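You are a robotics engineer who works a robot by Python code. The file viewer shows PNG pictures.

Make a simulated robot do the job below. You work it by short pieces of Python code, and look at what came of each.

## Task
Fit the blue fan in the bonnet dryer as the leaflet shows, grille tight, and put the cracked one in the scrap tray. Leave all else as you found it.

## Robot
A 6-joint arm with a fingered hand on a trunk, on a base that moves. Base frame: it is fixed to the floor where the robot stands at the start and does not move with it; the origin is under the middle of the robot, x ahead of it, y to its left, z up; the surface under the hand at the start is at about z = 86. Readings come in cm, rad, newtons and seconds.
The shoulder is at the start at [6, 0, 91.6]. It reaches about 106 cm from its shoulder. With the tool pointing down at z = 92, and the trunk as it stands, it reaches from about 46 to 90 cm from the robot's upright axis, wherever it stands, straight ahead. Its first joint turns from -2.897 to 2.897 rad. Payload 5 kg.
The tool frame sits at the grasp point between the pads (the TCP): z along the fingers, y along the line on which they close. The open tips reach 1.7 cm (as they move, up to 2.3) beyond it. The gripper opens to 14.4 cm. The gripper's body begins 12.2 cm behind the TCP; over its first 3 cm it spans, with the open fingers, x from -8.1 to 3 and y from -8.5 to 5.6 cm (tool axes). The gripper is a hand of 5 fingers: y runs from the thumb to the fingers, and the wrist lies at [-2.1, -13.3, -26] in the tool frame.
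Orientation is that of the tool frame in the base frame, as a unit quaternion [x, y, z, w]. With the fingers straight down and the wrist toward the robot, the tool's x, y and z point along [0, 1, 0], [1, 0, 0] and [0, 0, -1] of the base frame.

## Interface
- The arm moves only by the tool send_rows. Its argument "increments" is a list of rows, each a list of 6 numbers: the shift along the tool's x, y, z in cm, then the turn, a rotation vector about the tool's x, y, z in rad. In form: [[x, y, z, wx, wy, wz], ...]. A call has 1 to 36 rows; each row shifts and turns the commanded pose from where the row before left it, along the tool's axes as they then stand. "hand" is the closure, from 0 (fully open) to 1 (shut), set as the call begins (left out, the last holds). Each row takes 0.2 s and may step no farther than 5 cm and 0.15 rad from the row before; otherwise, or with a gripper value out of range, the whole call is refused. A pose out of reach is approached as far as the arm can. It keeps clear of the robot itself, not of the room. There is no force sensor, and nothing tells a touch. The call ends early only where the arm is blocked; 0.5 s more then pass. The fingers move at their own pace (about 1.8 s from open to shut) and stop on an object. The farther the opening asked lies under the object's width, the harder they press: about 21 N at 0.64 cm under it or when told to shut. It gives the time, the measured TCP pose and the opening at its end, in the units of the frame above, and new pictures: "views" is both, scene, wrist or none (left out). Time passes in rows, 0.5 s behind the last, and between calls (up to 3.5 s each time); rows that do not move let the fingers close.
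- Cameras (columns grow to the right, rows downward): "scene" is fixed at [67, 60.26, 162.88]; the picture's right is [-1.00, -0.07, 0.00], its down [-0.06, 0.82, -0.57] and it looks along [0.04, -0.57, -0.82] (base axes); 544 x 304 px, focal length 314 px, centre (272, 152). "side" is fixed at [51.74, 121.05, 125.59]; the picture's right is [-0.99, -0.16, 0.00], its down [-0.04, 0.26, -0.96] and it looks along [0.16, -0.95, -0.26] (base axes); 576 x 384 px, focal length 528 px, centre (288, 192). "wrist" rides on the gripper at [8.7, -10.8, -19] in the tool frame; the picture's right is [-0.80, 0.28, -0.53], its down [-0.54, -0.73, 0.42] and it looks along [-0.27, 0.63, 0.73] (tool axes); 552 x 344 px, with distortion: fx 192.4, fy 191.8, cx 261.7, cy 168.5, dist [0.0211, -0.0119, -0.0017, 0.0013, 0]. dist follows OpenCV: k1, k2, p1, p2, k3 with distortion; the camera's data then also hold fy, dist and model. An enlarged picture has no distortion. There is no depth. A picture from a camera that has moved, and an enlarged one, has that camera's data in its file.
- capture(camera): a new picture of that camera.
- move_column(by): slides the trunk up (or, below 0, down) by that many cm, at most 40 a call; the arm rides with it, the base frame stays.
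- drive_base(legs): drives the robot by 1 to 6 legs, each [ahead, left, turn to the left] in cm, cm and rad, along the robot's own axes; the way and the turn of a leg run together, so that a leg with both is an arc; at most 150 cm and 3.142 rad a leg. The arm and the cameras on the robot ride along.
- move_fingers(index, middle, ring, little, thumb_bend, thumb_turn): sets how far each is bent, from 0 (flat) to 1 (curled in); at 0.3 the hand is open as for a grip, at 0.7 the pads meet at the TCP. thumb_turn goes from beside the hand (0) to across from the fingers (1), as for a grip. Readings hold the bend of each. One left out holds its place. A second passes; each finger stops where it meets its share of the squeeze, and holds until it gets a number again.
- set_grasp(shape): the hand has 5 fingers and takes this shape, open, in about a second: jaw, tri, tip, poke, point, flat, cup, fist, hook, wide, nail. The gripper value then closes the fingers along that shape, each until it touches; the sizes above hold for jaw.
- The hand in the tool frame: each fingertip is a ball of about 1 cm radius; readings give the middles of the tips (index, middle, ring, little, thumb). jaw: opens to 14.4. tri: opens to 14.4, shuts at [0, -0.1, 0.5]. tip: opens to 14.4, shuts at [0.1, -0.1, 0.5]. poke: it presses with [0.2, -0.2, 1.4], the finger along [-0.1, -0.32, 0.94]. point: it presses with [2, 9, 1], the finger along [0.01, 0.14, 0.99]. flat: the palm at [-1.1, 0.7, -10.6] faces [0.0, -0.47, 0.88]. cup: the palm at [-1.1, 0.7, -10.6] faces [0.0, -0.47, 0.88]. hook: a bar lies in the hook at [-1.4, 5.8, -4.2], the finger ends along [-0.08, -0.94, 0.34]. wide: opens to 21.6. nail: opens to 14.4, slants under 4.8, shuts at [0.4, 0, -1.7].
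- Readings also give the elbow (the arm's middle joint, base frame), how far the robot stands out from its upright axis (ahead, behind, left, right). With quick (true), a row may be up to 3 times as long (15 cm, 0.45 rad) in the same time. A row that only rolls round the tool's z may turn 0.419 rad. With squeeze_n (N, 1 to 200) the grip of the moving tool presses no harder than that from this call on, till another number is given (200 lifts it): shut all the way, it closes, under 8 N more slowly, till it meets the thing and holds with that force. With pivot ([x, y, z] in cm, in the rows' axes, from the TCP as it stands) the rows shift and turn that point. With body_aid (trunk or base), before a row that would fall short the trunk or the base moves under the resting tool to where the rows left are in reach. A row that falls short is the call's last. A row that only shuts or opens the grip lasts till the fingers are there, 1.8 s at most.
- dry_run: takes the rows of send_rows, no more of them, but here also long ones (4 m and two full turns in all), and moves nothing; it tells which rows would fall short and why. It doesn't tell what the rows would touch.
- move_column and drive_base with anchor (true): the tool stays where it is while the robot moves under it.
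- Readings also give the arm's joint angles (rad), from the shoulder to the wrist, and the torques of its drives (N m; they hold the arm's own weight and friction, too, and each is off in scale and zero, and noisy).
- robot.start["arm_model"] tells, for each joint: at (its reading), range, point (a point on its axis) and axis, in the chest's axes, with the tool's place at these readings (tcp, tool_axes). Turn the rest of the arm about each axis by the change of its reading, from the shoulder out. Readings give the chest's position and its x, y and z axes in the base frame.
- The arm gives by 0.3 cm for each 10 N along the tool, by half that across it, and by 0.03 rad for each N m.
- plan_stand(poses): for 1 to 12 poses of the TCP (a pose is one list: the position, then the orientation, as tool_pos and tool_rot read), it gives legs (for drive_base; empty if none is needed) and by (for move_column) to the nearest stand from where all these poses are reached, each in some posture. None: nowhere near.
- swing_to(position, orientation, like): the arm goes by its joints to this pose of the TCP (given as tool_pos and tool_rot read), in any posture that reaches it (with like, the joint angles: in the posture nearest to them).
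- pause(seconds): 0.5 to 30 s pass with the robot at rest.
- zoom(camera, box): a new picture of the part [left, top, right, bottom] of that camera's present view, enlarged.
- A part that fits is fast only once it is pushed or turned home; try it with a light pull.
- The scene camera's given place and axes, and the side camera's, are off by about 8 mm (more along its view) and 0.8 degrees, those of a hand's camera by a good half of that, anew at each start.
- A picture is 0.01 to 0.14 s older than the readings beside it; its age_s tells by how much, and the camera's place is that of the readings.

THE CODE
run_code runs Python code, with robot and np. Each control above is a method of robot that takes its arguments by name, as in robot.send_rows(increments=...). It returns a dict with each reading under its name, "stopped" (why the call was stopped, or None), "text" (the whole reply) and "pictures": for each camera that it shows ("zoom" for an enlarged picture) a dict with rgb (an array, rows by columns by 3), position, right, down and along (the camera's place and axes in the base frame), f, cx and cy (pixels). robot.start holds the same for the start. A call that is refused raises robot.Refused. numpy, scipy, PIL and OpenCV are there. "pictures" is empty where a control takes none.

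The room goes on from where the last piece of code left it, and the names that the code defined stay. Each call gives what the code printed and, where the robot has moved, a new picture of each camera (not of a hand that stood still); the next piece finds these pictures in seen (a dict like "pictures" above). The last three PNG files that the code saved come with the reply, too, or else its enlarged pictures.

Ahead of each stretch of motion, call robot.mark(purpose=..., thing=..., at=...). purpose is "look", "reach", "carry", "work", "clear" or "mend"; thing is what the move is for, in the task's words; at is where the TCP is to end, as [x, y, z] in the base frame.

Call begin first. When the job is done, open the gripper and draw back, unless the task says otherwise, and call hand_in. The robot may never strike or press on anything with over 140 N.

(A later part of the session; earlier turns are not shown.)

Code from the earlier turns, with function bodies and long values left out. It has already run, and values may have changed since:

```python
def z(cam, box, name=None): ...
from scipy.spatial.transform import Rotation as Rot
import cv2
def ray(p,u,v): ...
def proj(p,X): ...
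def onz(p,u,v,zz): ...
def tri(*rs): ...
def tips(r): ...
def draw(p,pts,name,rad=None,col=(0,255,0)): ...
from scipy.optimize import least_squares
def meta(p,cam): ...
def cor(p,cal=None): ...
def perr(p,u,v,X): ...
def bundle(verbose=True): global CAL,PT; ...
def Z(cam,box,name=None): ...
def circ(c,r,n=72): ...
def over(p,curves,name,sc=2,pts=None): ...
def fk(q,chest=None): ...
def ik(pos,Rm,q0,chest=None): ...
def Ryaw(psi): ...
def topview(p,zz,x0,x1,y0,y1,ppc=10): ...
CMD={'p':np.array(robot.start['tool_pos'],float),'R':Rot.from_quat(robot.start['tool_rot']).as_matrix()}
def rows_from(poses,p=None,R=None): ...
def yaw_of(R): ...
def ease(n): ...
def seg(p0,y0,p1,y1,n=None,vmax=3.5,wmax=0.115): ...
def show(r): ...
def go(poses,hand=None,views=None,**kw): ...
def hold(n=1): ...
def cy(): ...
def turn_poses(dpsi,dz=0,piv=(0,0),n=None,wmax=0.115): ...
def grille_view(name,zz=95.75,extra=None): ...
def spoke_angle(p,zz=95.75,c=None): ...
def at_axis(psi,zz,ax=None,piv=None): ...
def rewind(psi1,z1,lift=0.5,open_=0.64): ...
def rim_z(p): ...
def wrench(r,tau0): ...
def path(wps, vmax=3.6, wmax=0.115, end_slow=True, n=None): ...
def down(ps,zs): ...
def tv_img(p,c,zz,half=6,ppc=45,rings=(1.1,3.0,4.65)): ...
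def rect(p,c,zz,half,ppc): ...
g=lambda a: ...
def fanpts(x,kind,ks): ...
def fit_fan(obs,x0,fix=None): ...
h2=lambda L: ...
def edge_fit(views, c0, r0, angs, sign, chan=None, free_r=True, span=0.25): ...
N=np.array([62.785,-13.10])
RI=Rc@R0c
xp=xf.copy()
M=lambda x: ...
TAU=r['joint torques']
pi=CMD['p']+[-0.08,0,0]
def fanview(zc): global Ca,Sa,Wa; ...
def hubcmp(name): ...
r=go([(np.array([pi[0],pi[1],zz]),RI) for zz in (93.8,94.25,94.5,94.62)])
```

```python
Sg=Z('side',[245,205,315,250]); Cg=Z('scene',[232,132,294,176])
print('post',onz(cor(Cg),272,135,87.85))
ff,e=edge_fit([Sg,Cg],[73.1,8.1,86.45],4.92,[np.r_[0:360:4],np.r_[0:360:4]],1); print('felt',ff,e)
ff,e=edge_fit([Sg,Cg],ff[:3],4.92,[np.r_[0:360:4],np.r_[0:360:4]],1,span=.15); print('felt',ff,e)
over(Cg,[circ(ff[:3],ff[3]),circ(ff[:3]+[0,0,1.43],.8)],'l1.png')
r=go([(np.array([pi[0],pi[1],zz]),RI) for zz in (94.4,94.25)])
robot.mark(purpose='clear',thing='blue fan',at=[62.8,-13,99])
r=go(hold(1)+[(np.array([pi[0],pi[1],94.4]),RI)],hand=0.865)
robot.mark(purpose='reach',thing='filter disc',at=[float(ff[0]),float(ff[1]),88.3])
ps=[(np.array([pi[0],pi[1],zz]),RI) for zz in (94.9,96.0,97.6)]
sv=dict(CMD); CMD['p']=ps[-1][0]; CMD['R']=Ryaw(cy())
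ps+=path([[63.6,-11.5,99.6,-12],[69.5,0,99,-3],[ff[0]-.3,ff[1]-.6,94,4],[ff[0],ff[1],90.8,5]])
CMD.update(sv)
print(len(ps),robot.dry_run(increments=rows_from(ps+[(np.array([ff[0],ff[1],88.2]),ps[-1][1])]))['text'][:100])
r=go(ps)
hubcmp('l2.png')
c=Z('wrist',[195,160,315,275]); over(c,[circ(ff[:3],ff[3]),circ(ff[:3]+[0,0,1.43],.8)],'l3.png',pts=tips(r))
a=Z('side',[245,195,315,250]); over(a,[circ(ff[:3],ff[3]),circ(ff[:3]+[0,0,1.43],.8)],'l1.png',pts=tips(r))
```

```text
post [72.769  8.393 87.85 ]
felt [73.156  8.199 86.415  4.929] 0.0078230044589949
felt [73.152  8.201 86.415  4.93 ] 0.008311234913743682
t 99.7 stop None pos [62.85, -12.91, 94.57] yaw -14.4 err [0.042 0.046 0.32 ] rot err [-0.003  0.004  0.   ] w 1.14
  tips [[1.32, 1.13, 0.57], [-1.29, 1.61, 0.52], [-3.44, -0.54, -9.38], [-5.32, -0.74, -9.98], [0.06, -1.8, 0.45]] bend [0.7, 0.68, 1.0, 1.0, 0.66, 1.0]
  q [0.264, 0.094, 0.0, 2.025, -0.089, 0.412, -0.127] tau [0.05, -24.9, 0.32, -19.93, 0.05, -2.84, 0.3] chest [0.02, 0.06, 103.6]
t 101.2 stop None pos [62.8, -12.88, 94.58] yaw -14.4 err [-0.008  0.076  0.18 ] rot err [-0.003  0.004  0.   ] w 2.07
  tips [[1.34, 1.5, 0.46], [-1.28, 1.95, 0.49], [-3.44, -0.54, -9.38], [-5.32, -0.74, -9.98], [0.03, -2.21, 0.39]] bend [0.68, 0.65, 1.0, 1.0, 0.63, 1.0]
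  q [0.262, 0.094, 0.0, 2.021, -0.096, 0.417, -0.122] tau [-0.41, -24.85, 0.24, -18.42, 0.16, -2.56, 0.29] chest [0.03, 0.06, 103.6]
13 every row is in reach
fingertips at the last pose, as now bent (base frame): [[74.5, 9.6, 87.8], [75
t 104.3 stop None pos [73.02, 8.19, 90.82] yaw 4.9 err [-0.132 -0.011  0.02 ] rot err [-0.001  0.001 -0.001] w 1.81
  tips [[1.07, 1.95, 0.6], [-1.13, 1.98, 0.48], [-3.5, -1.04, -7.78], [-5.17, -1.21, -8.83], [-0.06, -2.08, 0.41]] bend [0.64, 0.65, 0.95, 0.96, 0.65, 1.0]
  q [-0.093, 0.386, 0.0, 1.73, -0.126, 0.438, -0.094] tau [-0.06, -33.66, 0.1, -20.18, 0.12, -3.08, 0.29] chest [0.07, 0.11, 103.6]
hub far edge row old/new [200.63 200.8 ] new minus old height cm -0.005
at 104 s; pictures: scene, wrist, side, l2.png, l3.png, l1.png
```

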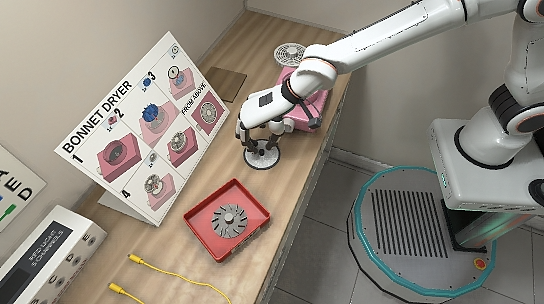

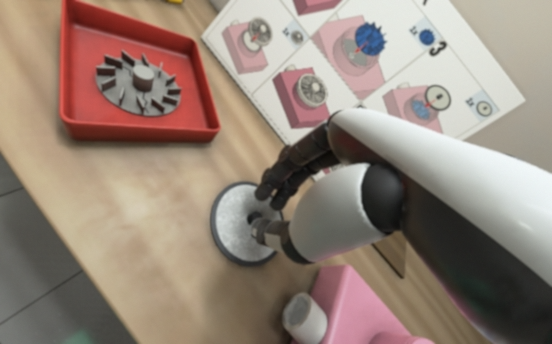

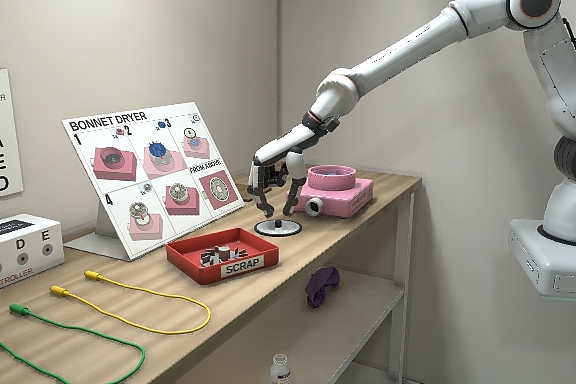

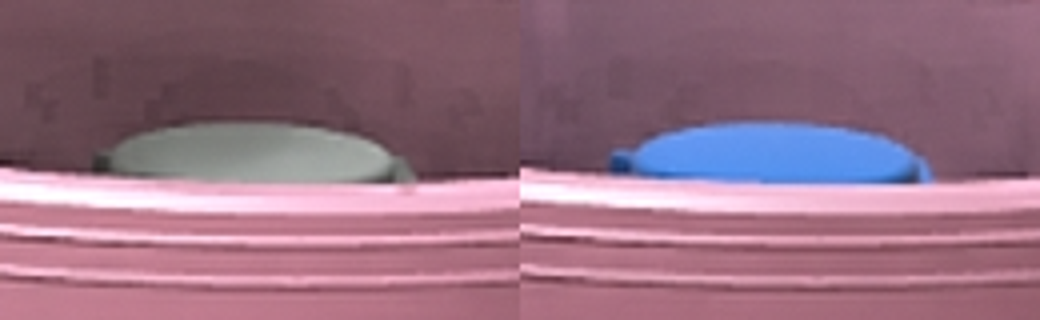

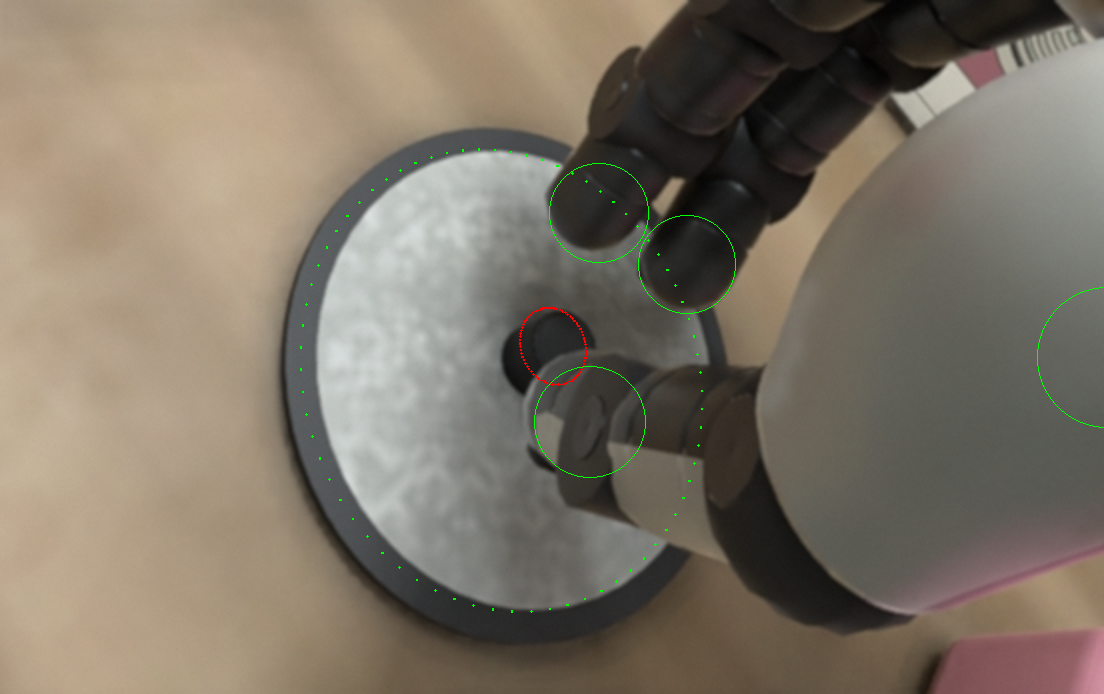

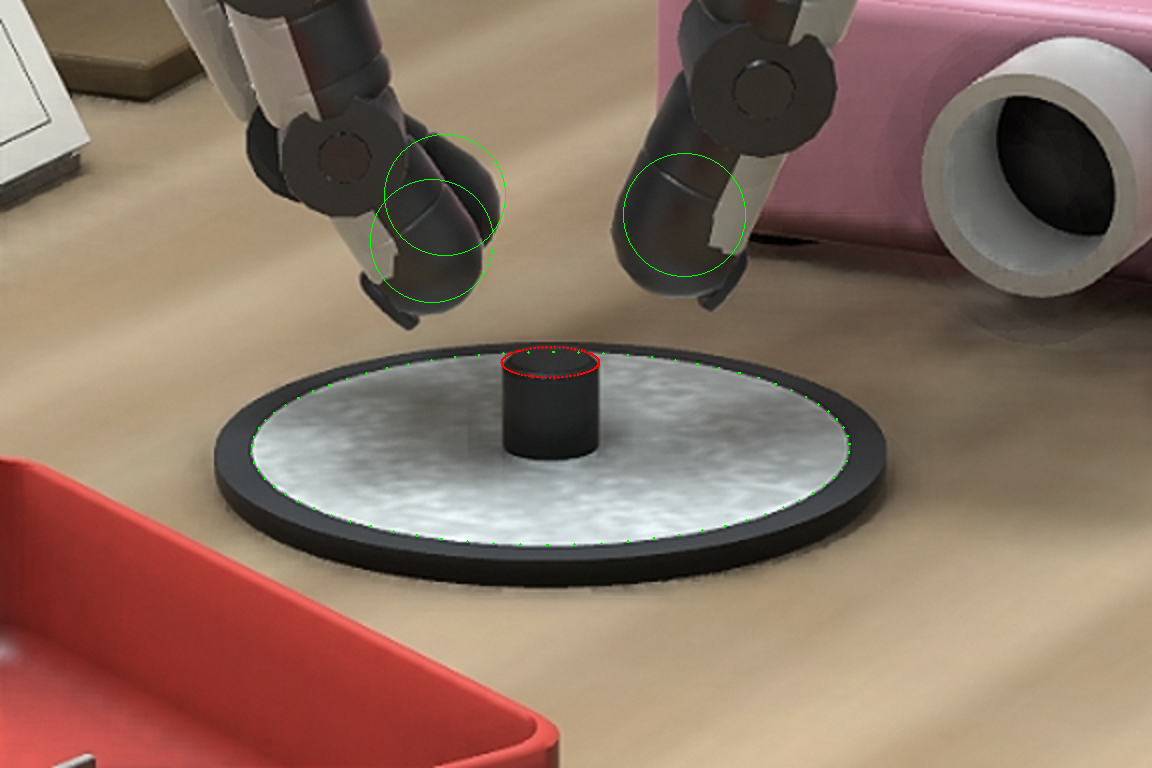

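```python
R5=CMD['R'].copy(); pf=CMD['p'].copy()
r=go([(np.array([pf[0],pf[1]-0.05,zz]),R5) for zz in (89.9,89.1,88.65,88.48)])
r=go(hold(3),hand=1.0,squeeze_n=12)
a=Z('side',[245,195,315,250]); over(a,[circ(ff[:3],ff[3]),circ(ff[:3]+[0,0,1.43],.8)],'l1.png',pts=tips(r))
c=Z('wrist',[205,160,315,275],'l2.png')
```

```text
t 105.5 stop None pos [73.18, 8.31, 88.58] yaw 4.9 err [0.028 0.159 0.1  ] rot err [-0.001  0.001 -0.001] w 1.81
  tips [[1.07, 1.95, 0.6], [-1.13, 1.98, 0.48], [-3.5, -1.04, -7.78], [-5.17, -1.21, -8.83], [-0.06, -2.08, 0.41]] bend [0.64, 0.65, 0.95, 0.96, 0.65, 1.0]
  q [-0.093, 0.417, 0.0, 1.744, -0.112, 0.386, -0.079] tau [-0.19, -33.35, 0.36, -19.47, 0.09, -3.21, 0.27] chest [0.08, 0.11, 103.6]
t 107.2 stop None pos [73.18, 8.27, 88.59] yaw 4.9 err [0.028 0.119 0.11 ] rot err [-0.001  0.001 -0.001] w 0.43
  tips [[1.22, 0.91, 0.52], [-1.26, 1.45, 0.66], [-3.5, -0.88, -9.0], [-5.07, -0.89, -9.66], [-0.03, -1.24, 0.33]] bend [0.7, 0.68, 1.0, 1.0, 0.69, 1.0]
  q [-0.091, 0.417, 0.0, 1.744, -0.11, 0.386, -0.082] tau [0.21, -33.52, 0.32, -19.65, 0.2, -2.97, 0.22] chest [0.07, 0.11, 103.6]
at 107 s; pictures: scene, wrist, side, l1.png, l2.png
```

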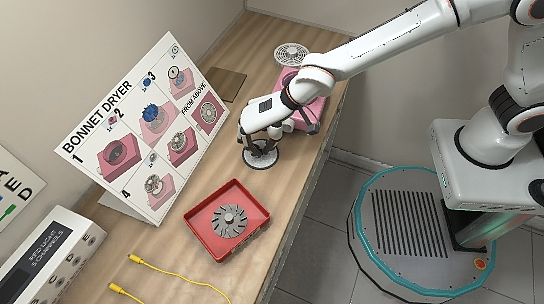

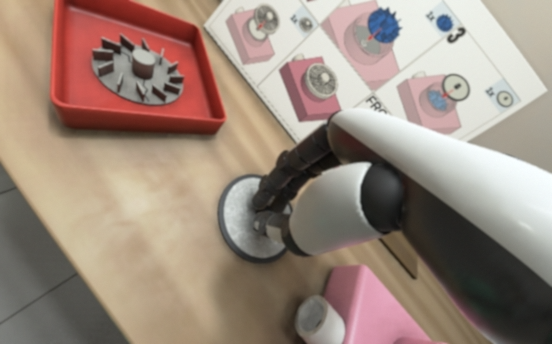

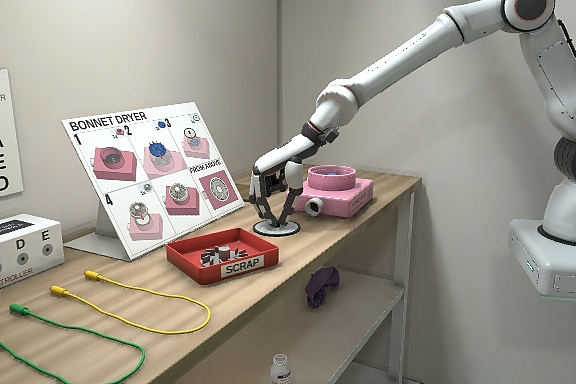

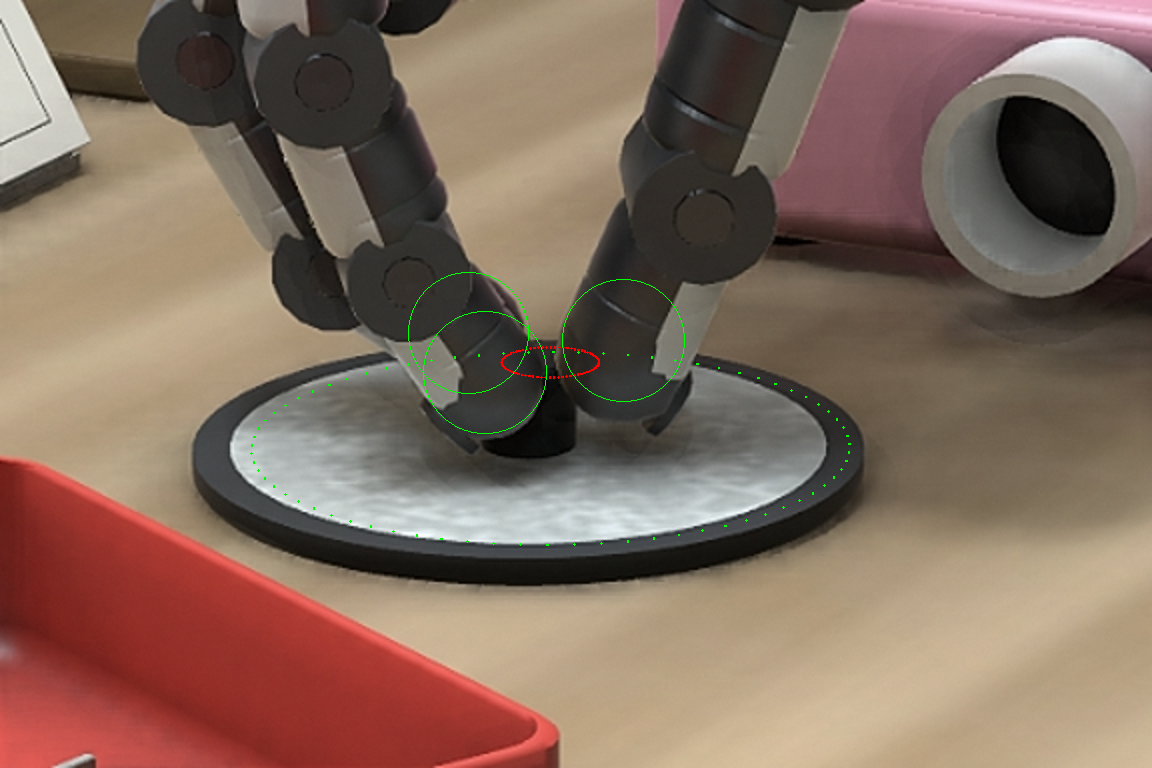

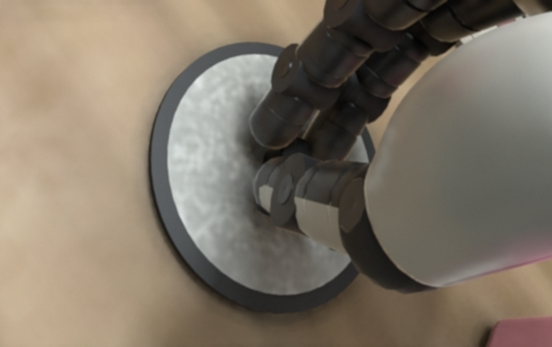

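```python
robot.mark(purpose='carry',thing='filter disc',at=[62.5,-13.1,97.0])
p0=CMD['p'].copy()
r=go([(p0+[0,0,dz],R5) for dz in (0.3,0.8,1.5)])
def fit_disc(views,c0,r0,angs,span=0.25,it=2):
    x=np.array([*c0,0,0],float)
    def C(y,a): 
        return y[:3]+(Rot.from_rotvec([y[3],y[4],0]).as_matrix()@np.stack([r0*np.cos(a),r0*np.sin(a),0*a])).T
    A=np.linspace(0,2*np.pi,721)
    for k in range(it):
        pts=[]
        for p,aa in zip(views,angs):
            q=cor(p); img=cv2.GaussianBlur(p['rgb'].astype(np.float32),(0,0),0.8); aa=np.radians(aa)
            for P,P2 in zip(C(x,aa),C(x,aa+.002)):
                uv=proj(q,P); tt=proj(q,P2)-uv; nn=np.array([tt[1],-tt[0]]); nn/=np.linalg.norm(nn)
                if nn@(uv-proj(q,x[:3]))<0: nn=-nn
                s=q['f']/((P-q['position'])@q['along']); ds=np.arange(-span*s,span*s,.2)
                L=(uv+ds[:,None]*nn).astype(np.float32); v=cv2.remap(img,L[None,:,0],L[None,:,1],cv2.INTER_CUBIC)[0].mean(1)
                gm=-np.gradient(v)
                if gm.max()>2: pts.append((q,L[np.argmax(gm)],s))
        def res(y):
            out=[];cache={}
            for q,u,s in pts:
                kk=id(q)
                if kk not in cache: cache[kk]=proj(q,C(y,A))
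                U=cache[kk]; i=np.argmin(((U[:-1]-u)**2).sum(1)); t=U[i+1]-U[i]; t/=np.linalg.norm(t); d=u-U[i]
                out.append((d[0]*t[1]-d[1]*t[0])/s)
            return np.array(out)
        s=least_squares(res,x,loss='cauchy',f_scale=.03); x=s.x; span=max(.12,span*.6)
    return x,np.median(abs(s.fun)),C(x,np.linspace(0,2*np.pi,73))
a=Z('side',[245,195,315,250]); b=Z('scene',[232,128,294,172])
xd,e,cc=fit_disc([a,b],[73.5,8.2,87.9],4.925,[np.r_[-30:210:4],np.r_[-10:190:4]],span=.35,it=3); print(xd[:3],np.degrees(xd[3:]),e)
over(a,[cc],'l1.png',pts=tips(r)); over(b,[cc],'l2.png')
```

```text
t 108.3 stop None pos [73.15, 8.13, 90.17] yaw 4.9 err [-0.002 -0.021  0.19 ] rot err [-0.001  0.001 -0.001] w 0.43
  tips [[1.22, 0.91, 0.52], [-1.26, 1.45, 0.66], [-3.59, -0.6, -9.3], [-5.16, -0.66, -10.07], [-0.03, -1.24, 0.33]] bend [0.7, 0.68, 1.0, 1.0, 0.69, 1.0]
  q [-0.089, 0.398, 0.0, 1.733, -0.117, 0.421, -0.094] tau [0.2, -33.37, 0.44, -20.48, 0.2, -3.1, 0.21] chest [0.08, 0.11, 103.6]
[73.514  8.045 87.912] [-1.148  0.273] 0.008180392164690197
at 108 s; pictures: scene, wrist, side, l1.png, l2.png
```

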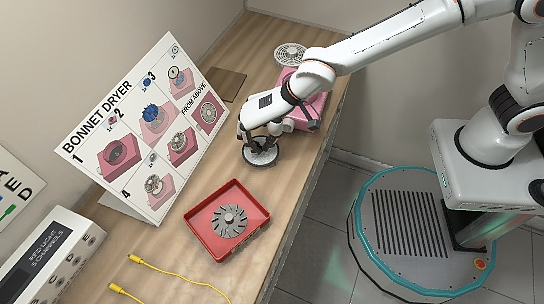

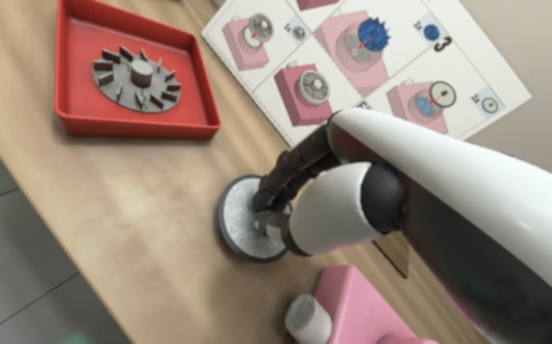

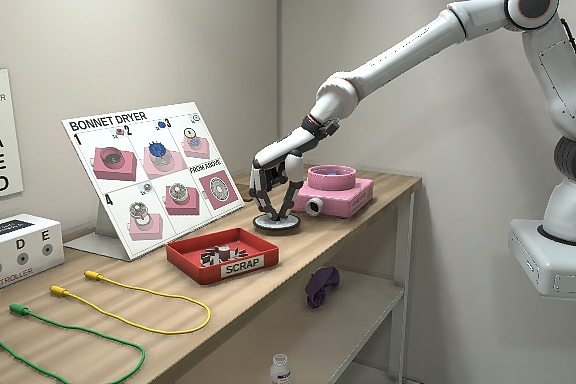

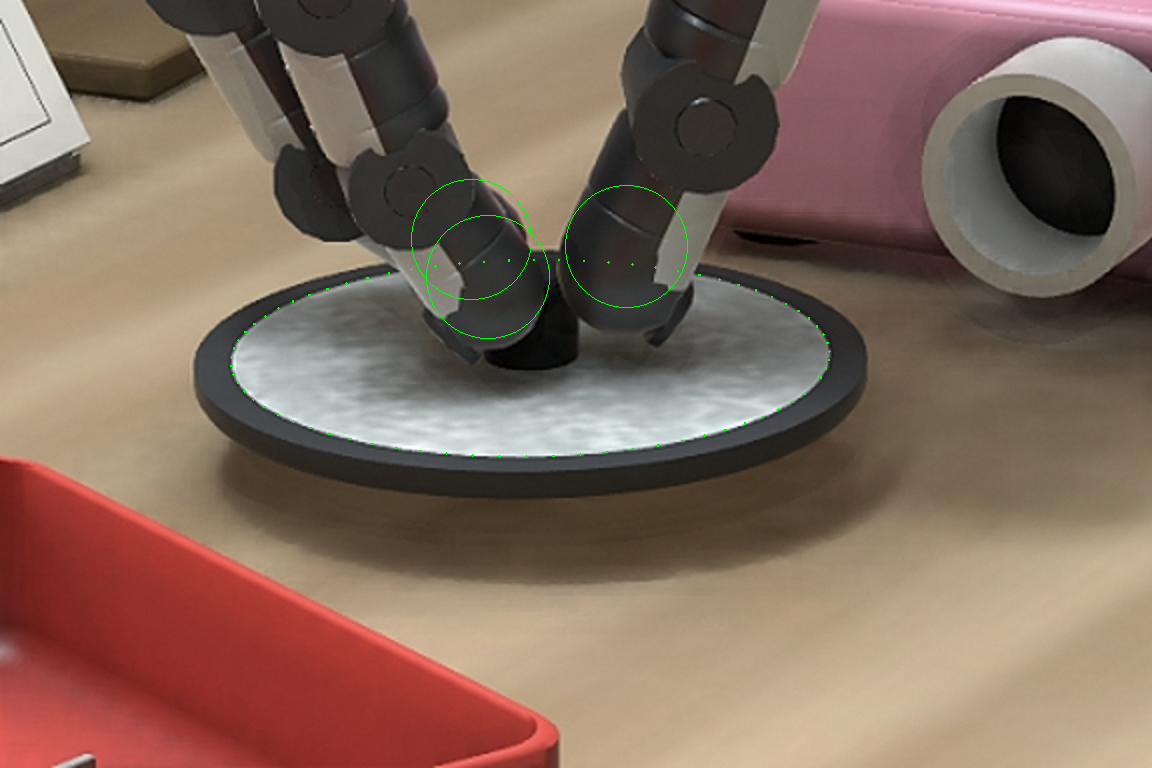

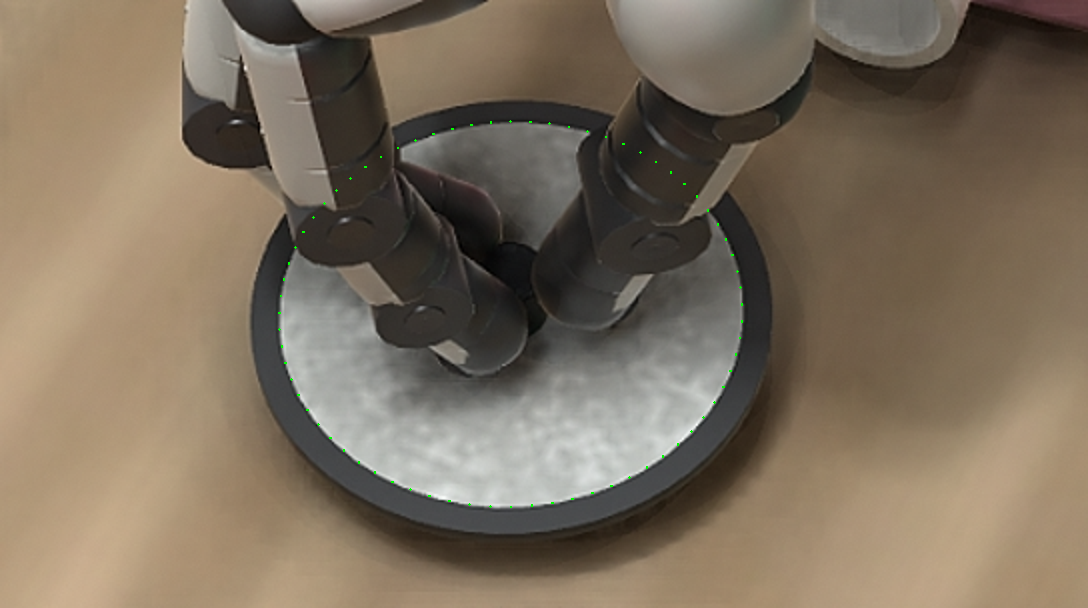

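```python
ps=path([[73,7.6,93.5,5],[70.8,2.5,99.3,5],[65,-8,100.3,5],[62.42,-12.99,98.6,5]],vmax=2.8)
n=len(ps); ps=[(P,Rot.from_rotvec(-np.r_[xd[3:],0]*(i+1)/n).as_matrix()@R) for i,(P,R) in enumerate(ps)]
r=go(ps); TAU=r['joint torques']
def filt(zg,c=N):
    a=Z('side',[297,145,367,195]); b=Z('scene',[272,62,330,106])
    x,e,cc=fit_disc([a,b],[*c,zg],4.925,[np.r_[-30:210:4],np.r_[-10:190:4]],span=.35,it=3); print('felt',x[:3],np.degrees(x[3:]),e)
    over(a,[cc,circ([*N,95.46],6.14)],'l1.png'); over(b,[cc,circ([*N,95.46],6.14)],'l2.png'); return x
xd=filt(96.55)
```

```text
t 111.3 stop None pos [62.44, -12.91, 98.62] yaw 5.0 err [0.02 0.08 0.02] rot err [ 0.    -0.003  0.   ] w 0.35
  tips [[1.22, 0.91, 0.52], [-1.17, 1.43, 0.56], [-3.59, -0.6, -9.3], [-5.34, -0.77, -10.01], [-0.03, -1.24, 0.33]] bend [0.7, 0.68, 1.0, 1.0, 0.69, 1.0]
  q [0.372, 0.098, 0.0, 1.911, 0.346, 0.696, -0.988] tau [-0.52, -26.6, 0.27, -21.06, 0.87, -1.46, 0.26] chest [0.03, 0.04, 103.6]
felt [ 62.67  -13.143  96.407] [-1.493 -0.798] 0.006268000939866457
at 111 s; pictures: scene, wrist, side, l1.png, l2.png
```

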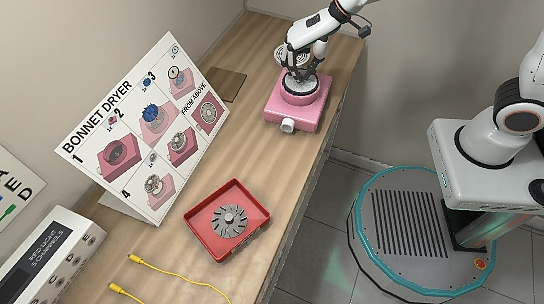

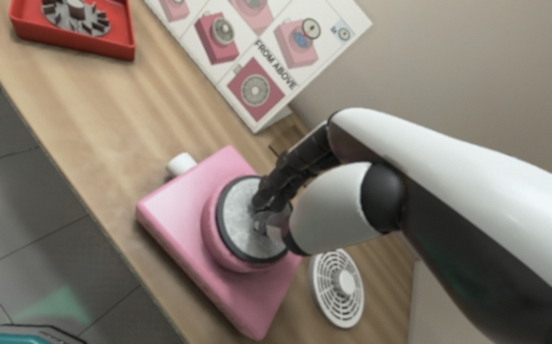

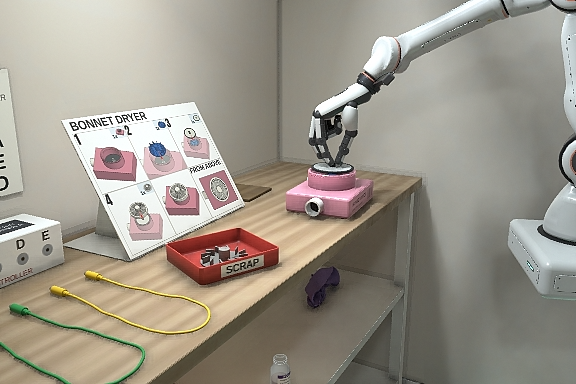

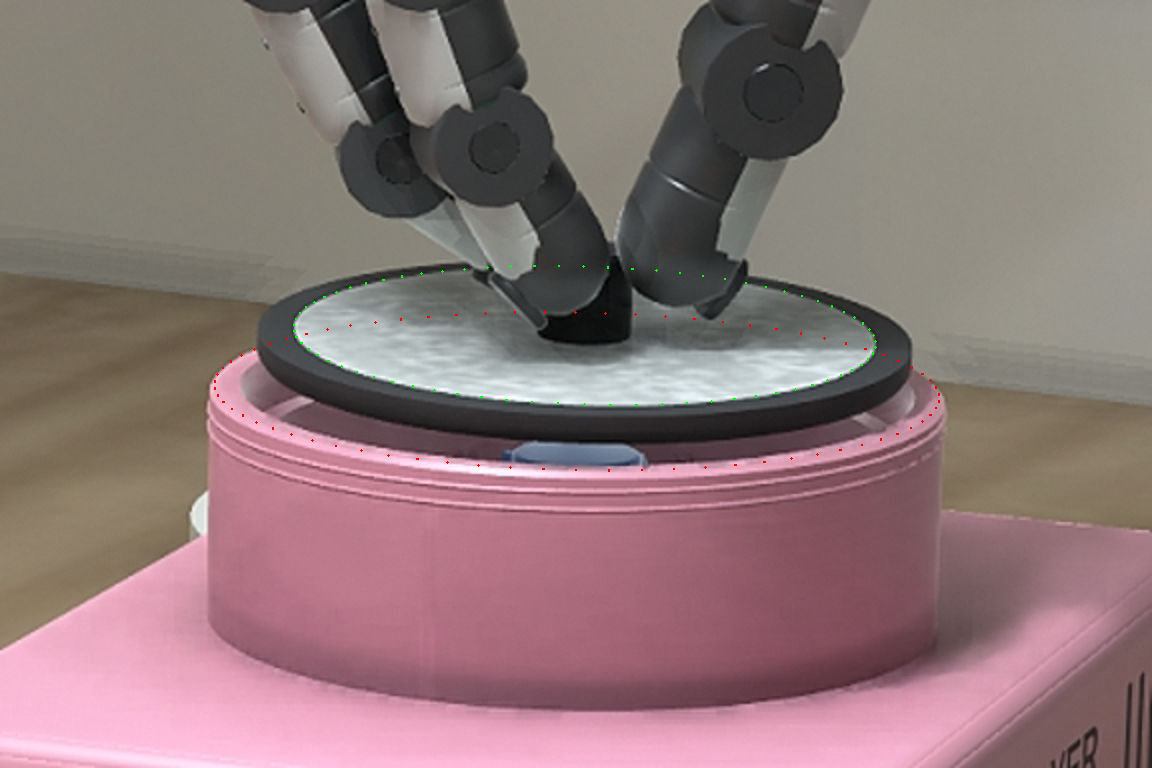

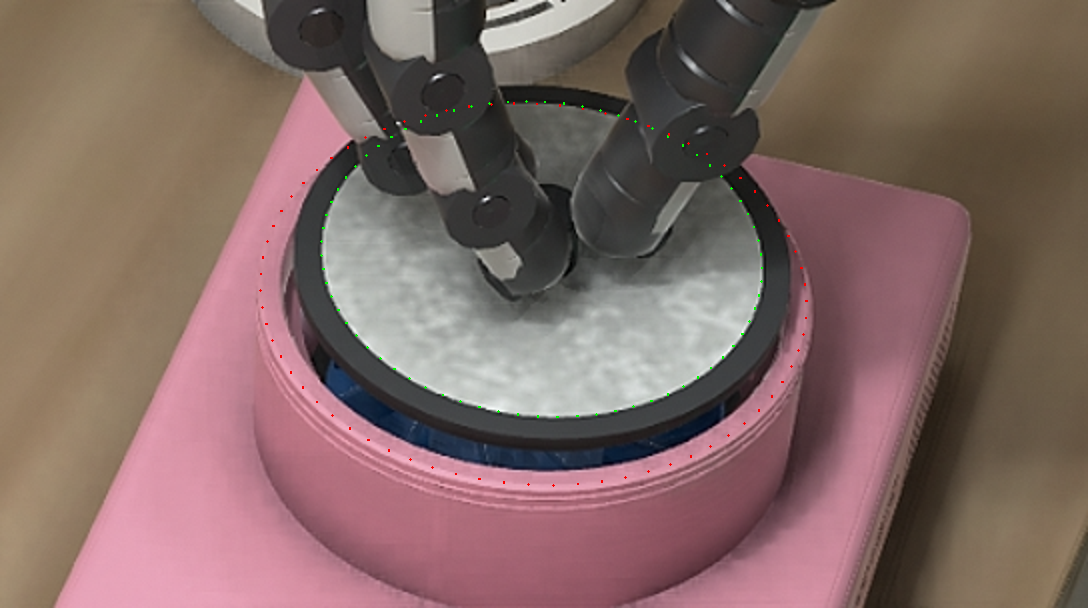

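```python
Rc=Rot.from_rotvec([-xd[3],-xd[4],0]).as_matrix()
p0=CMD['p'].copy(); pt=np.array([*N,xd[2]])+Rc@(p0-xd[:3]); RI=Rc@CMD['R']
r=go([(pt+[0,0,-dz],RI) for dz in (0.15,0.45,0.75,1.05,1.35)])
print('force by hand',wrench(r,TAU))
xd=filt(95.1)
```

```text
t 112.6 stop None pos [62.57, -13.08, 97.43] yaw 5.0 err [ 0.005 -0.075  0.173] rot err [-0.001 -0.002  0.001] w 0.35
  tips [[1.22, 0.91, 0.52], [-1.17, 1.43, 0.56], [-3.59, -0.6, -9.3], [-5.34, -0.77, -10.01], [-0.03, -1.24, 0.33]] bend [0.7, 0.68, 1.0, 1.0, 0.69, 1.0]
  q [0.382, 0.127, 0.0, 1.902, 0.374, 0.71, -1.018] tau [-0.09, -26.54, 0.36, -20.45, 0.98, -1.47, 0.23] chest [0.04, 0.05, 103.6]
force by hand [-1.341 -0.333 -0.077]
felt [ 62.724 -13.157  95.257] [0.194 0.093] 0.008696960865561234
at 113 s; pictures: scene, wrist, side, l1.png, l2.png
```

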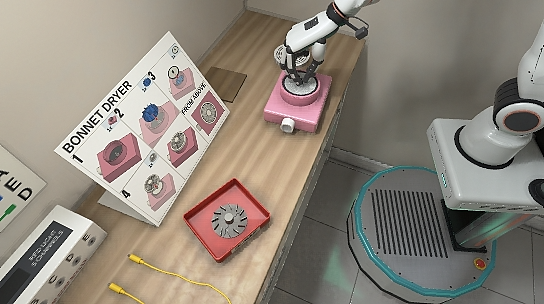

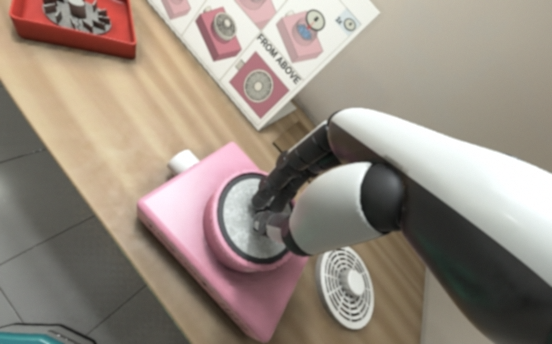

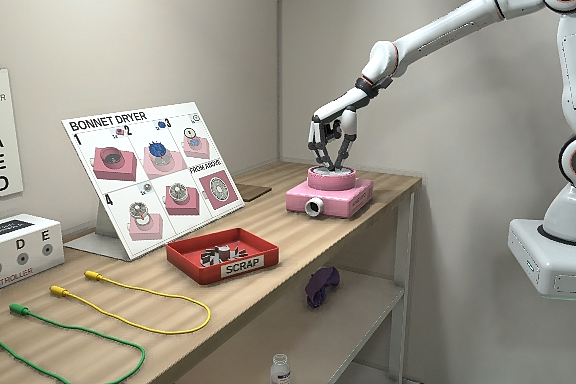

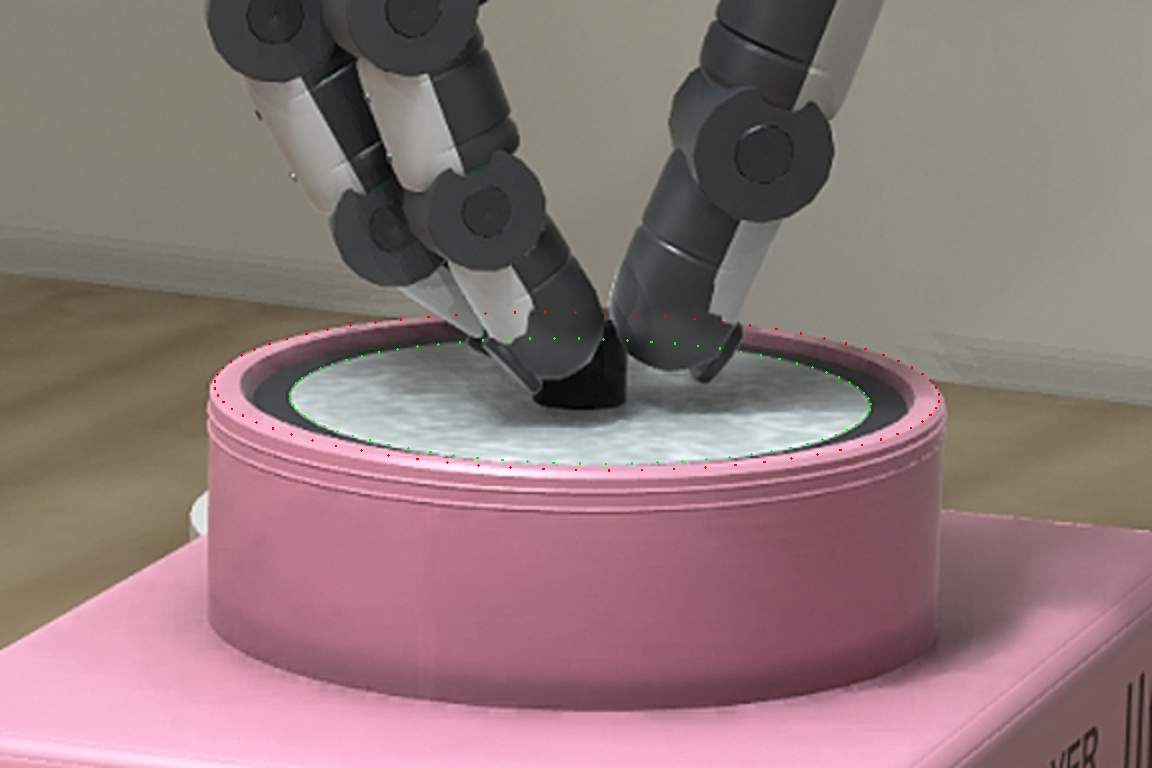

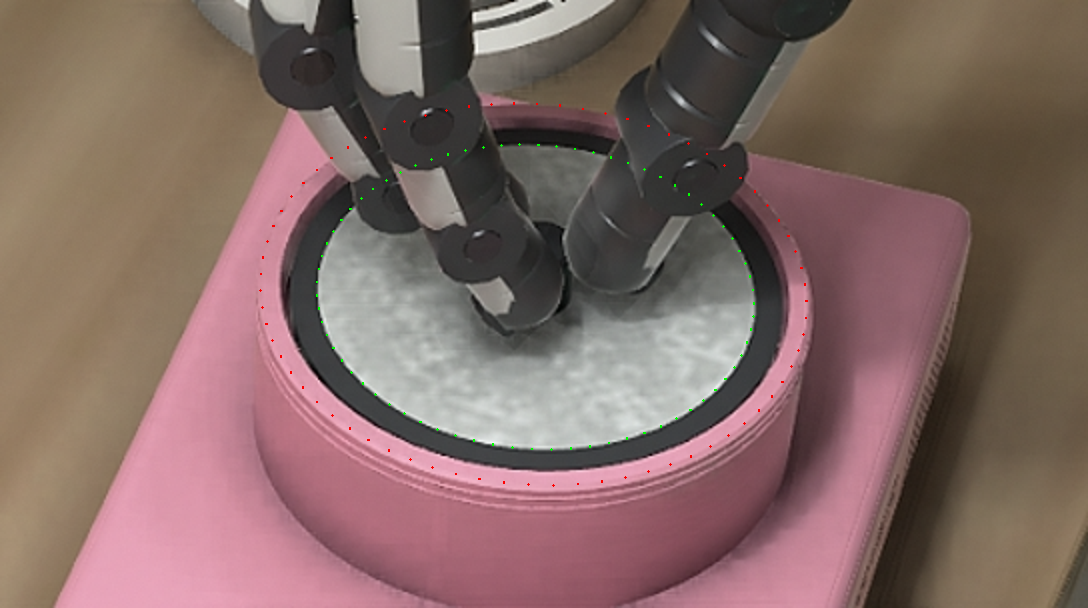

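```python
r=go([(CMD['p']+[0.04,0.04,-0.15],RI),(CMD['p']+[0.04,0.04,-0.28],RI)])
print('force by hand',wrench(r,TAU)); xd=filt(95.1)
robot.mark(purpose='clear',thing='filter disc',at=[62.6,-13,100])
r=go(hold(1),hand=0.8)
robot.mark(purpose='reach',thing='grille knob',at=[65.75,-37.4,89.3])
p0=CMD['p'].copy()
ps=[(p0+[0,0,0.8],RI)]
sv=dict(CMD); CMD['p']=ps[-1][0]; CMD['R']=Ryaw(cy())
ps+=path([[62.8,-14,100,5],[64.6,-27,99.5,8],[65.7,-36.5,95.5,10],[65.8,-37.4,92.6,10]])
CMD.update(sv)
r=go(ps,hand=0.6)
xd=filt(95.1)
gc=[circ([65.75,-37.3,87.5],6.72),circ([65.75,-37.3,89.25],1.95)]
Cq=Z('scene',[262,25,324,75]); over(Cq,gc,'l2.png',pts=tips(r)); Wq=Z('wrist',[185,150,325,290]); over(Wq,gc,'l3.png',pts=tips(r))
```

```text
t 113.2 stop None pos [62.63, -12.99, 97.2] yaw 5.0 err [ 0.025 -0.025  0.223] rot err [-0.001 -0.002  0.001] w 0.32
  tips [[1.22, 0.91, 0.52], [-1.17, 1.43, 0.56], [-3.59, -0.6, -9.3], [-5.34, -0.77, -10.01], [-0.03, -1.24, 0.33]] bend [0.7, 0.68, 1.0, 1.0, 0.69, 1.0]
  q [0.38, 0.133, 0.0, 1.902, 0.379, 0.703, -1.018] tau [0.48, -24.94, 0.14, -19.59, 0.77, -1.38, 0.15] chest [0.02, 0.05, 103.61]
force by hand [-0.875 -1.253 -2.75 ]
felt [ 62.866 -13.157  95.044] [-0.439 -0.163] 0.014814910264415363
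t 114.9 stop None pos [62.64, -13.03, 97.12] yaw 5.0 err [ 0.035 -0.065  0.143] rot err [-0.001 -0.002  0.001] w 2.9
  tips [[1.21, 2.53, 0.49], [-1.16, 2.56, 0.61], [-3.6, -1.01, -8.03], [-5.17, -1.16, -8.9], [-0.05, -2.66, 0.38]] bend [0.62, 0.62, 0.96, 0.97, 0.62, 1.0]
  q [0.38, 0.133, 0.0, 1.904, 0.38, 0.702, -1.019] tau [0.18, -26.74, 0.38, -20.28, 0.91, -1.36, 0.26] chest [0.03, 0.05, 103.6]
t 118.2 stop None pos [65.76, -37.25, 92.69] yaw 10.0 err [-0.04  0.15  0.09] rot err [ 0.003  0.003 -0.   ] w 5.61
  tips [[1.31, 3.93, 0.45], [-1.15, 3.9, 0.6], [-3.67, -0.92, -7.87], [-5.24, -1.18, -8.79], [0.03, -3.93, 0.37]] bend [0.54, 0.54, 0.95, 0.96, 0.55, 1.0]
  q [0.724, 0.6, 0.0, 1.349, 0.389, 1.018, -1.525] tau [-0.16, -38.74, 0.34, -19.73, 1.34, -0.18, 0.3] chest [0.0, 0.01, 103.62]
felt [ 62.832 -13.22   95.044] [-0.633 -0.242] 0.016343183276525577
at 118 s; pictures: scene, wrist, side, l1.png, l2.png, l3.png
```

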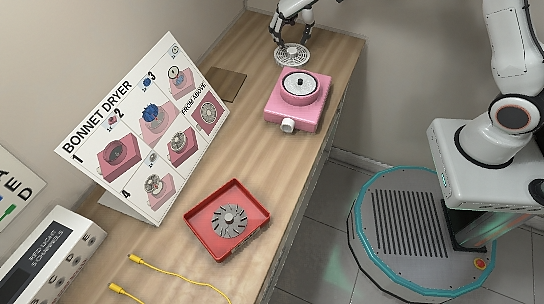

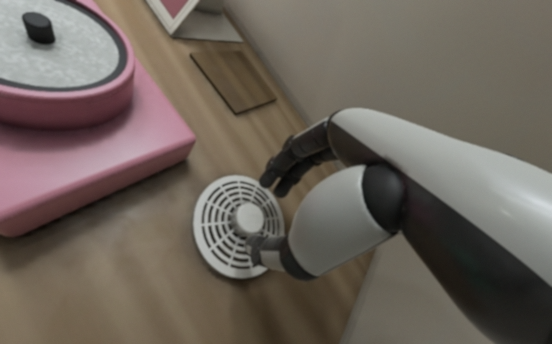

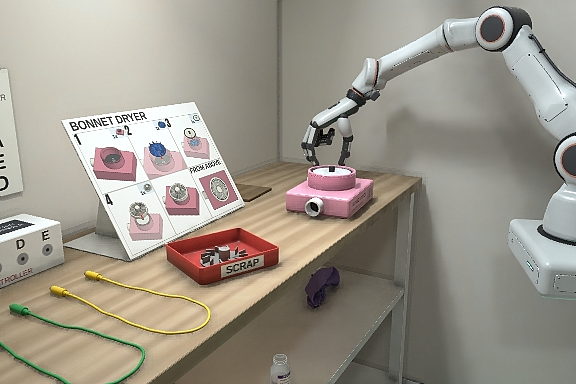

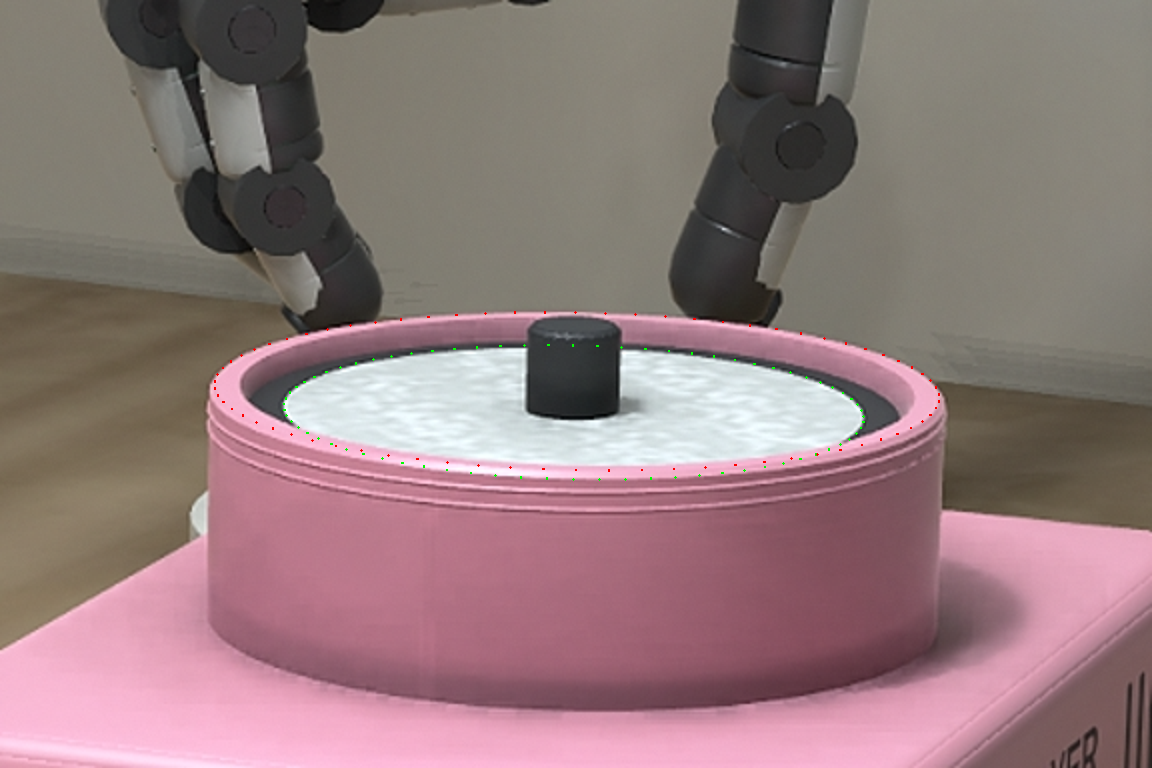

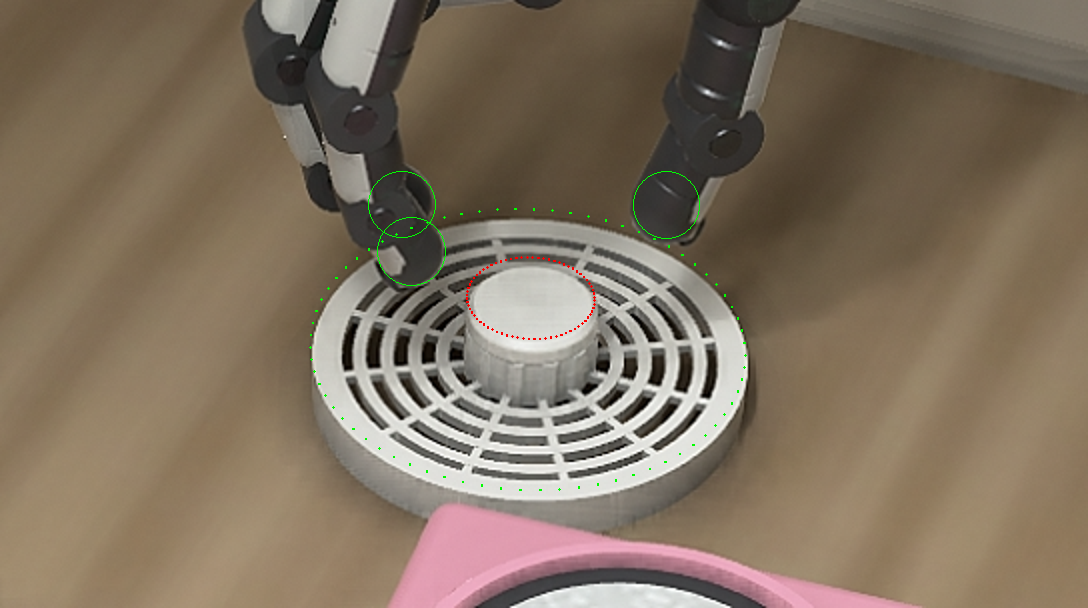

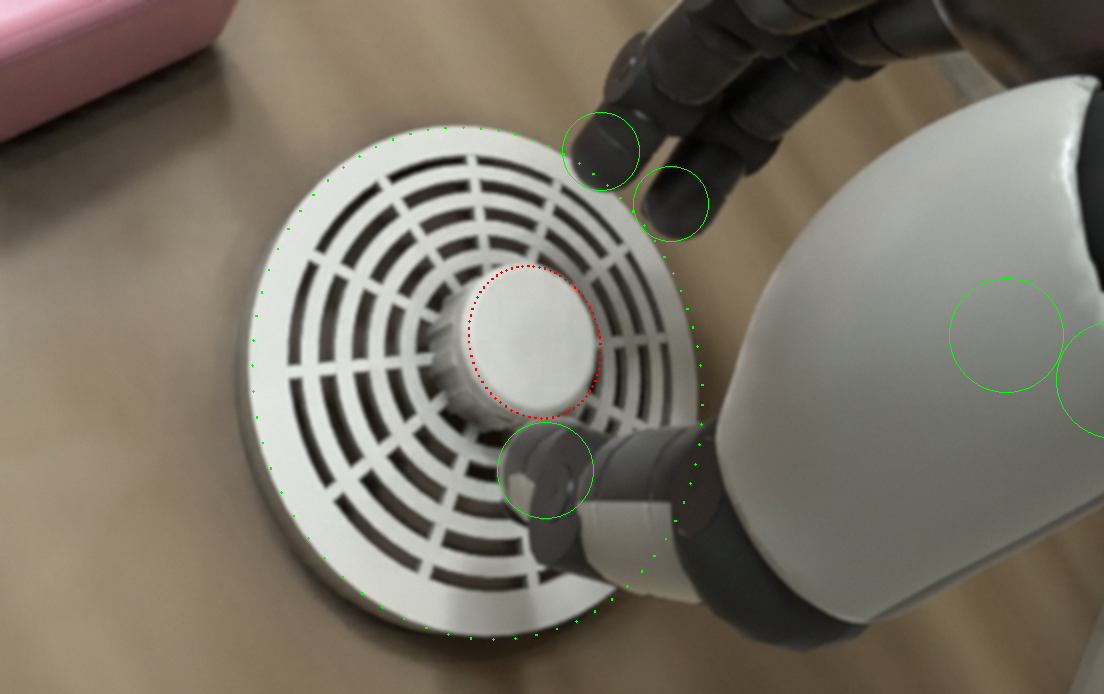

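```python
R10=CMD['R'].copy()
r=go([(np.array([65.87,-37.2,zz]),R10) for zz in (91.5,90.3,89.6,89.3)],hand=0.6)
r=go(hold(2),hand=1.0,squeeze_n=200)
T=tips(r)
Cq=Z('scene',[262,25,324,75]); over(Cq,gc,'l2.png',pts=T); Wq=Z('wrist',[180,130,340,270]); over(Wq,gc,'l3.png',pts=T)
YS=85
p0=CMD['p'].copy()
ps=[(p0+[0,0,dz],R10) for dz in (0.5,1.6)]
sv=dict(CMD); CMD['p']=ps[-1][0]
ps+=path([[65.8,-36.5,96,14],[65,-29,101.5,38],[63.2,-17,102,72],[62.85,-13.0,100.6,YS]],vmax=3.2)
CMD.update(sv)
e=ps[-1]; extra=[(np.array([*e[0][:2],98.2]),Ryaw(np.radians(y))) for y in (85,40,0,-45,-90,-125)]
print(len(ps),robot.dry_run(increments=rows_from(ps+extra))['text'][:300])
```

```text
t 119.3 stop None pos [65.93, -37.11, 89.3] yaw 10.0 err [0.06 0.09 0.  ] rot err [ 0.004  0.005 -0.   ] w 5.61
  tips [[1.31, 3.93, 0.45], [-1.15, 3.9, 0.6], [-3.67, -0.92, -7.87], [-5.24, -1.18, -8.79], [0.03, -3.93, 0.37]] bend [0.54, 0.54, 0.95, 0.96, 0.55, 1.0]
  q [0.723, 0.632, 0.0, 1.389, 0.447, 0.953, -1.559] tau [0.19, -39.53, 0.26, -19.37, 1.43, -0.08, 0.21] chest [0.0, -0.0, 103.62]
t 121.0 stop None pos [65.82, -37.14, 89.39] yaw 9.8 err [-0.05  0.06  0.09] rot err [ 0.003  0.003 -0.003] w 3.0
  tips [[1.32, 2.57, 0.58], [-1.3, 2.66, 0.65], [-3.53, -0.99, -8.38], [-5.05, -1.09, -9.3], [0.02, -2.67, 0.51]] bend [0.61, 0.61, 0.97, 0.99, 0.62, 1.0]
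  q [0.723, 0.63, 0.0, 1.391, 0.449, 0.951, -1.562] tau [0.17, -38.76, 0.26, -19.19, 1.36, -0.07, 0.22] chest [0.0, 0.01, 103.62]
17 every row is in reach
fingertips at the last pose, as now bent (base frame): [[62.4, -15.9, 97.7], [60.3, -14.4, 97.7], [60.5, -10.2, 106.7], [59.2, -9.3, 107.6], [64.4, -10.8, 97.8]]
at 121 s; pictures: scene, wrist, side, l2.png, l3.png
```

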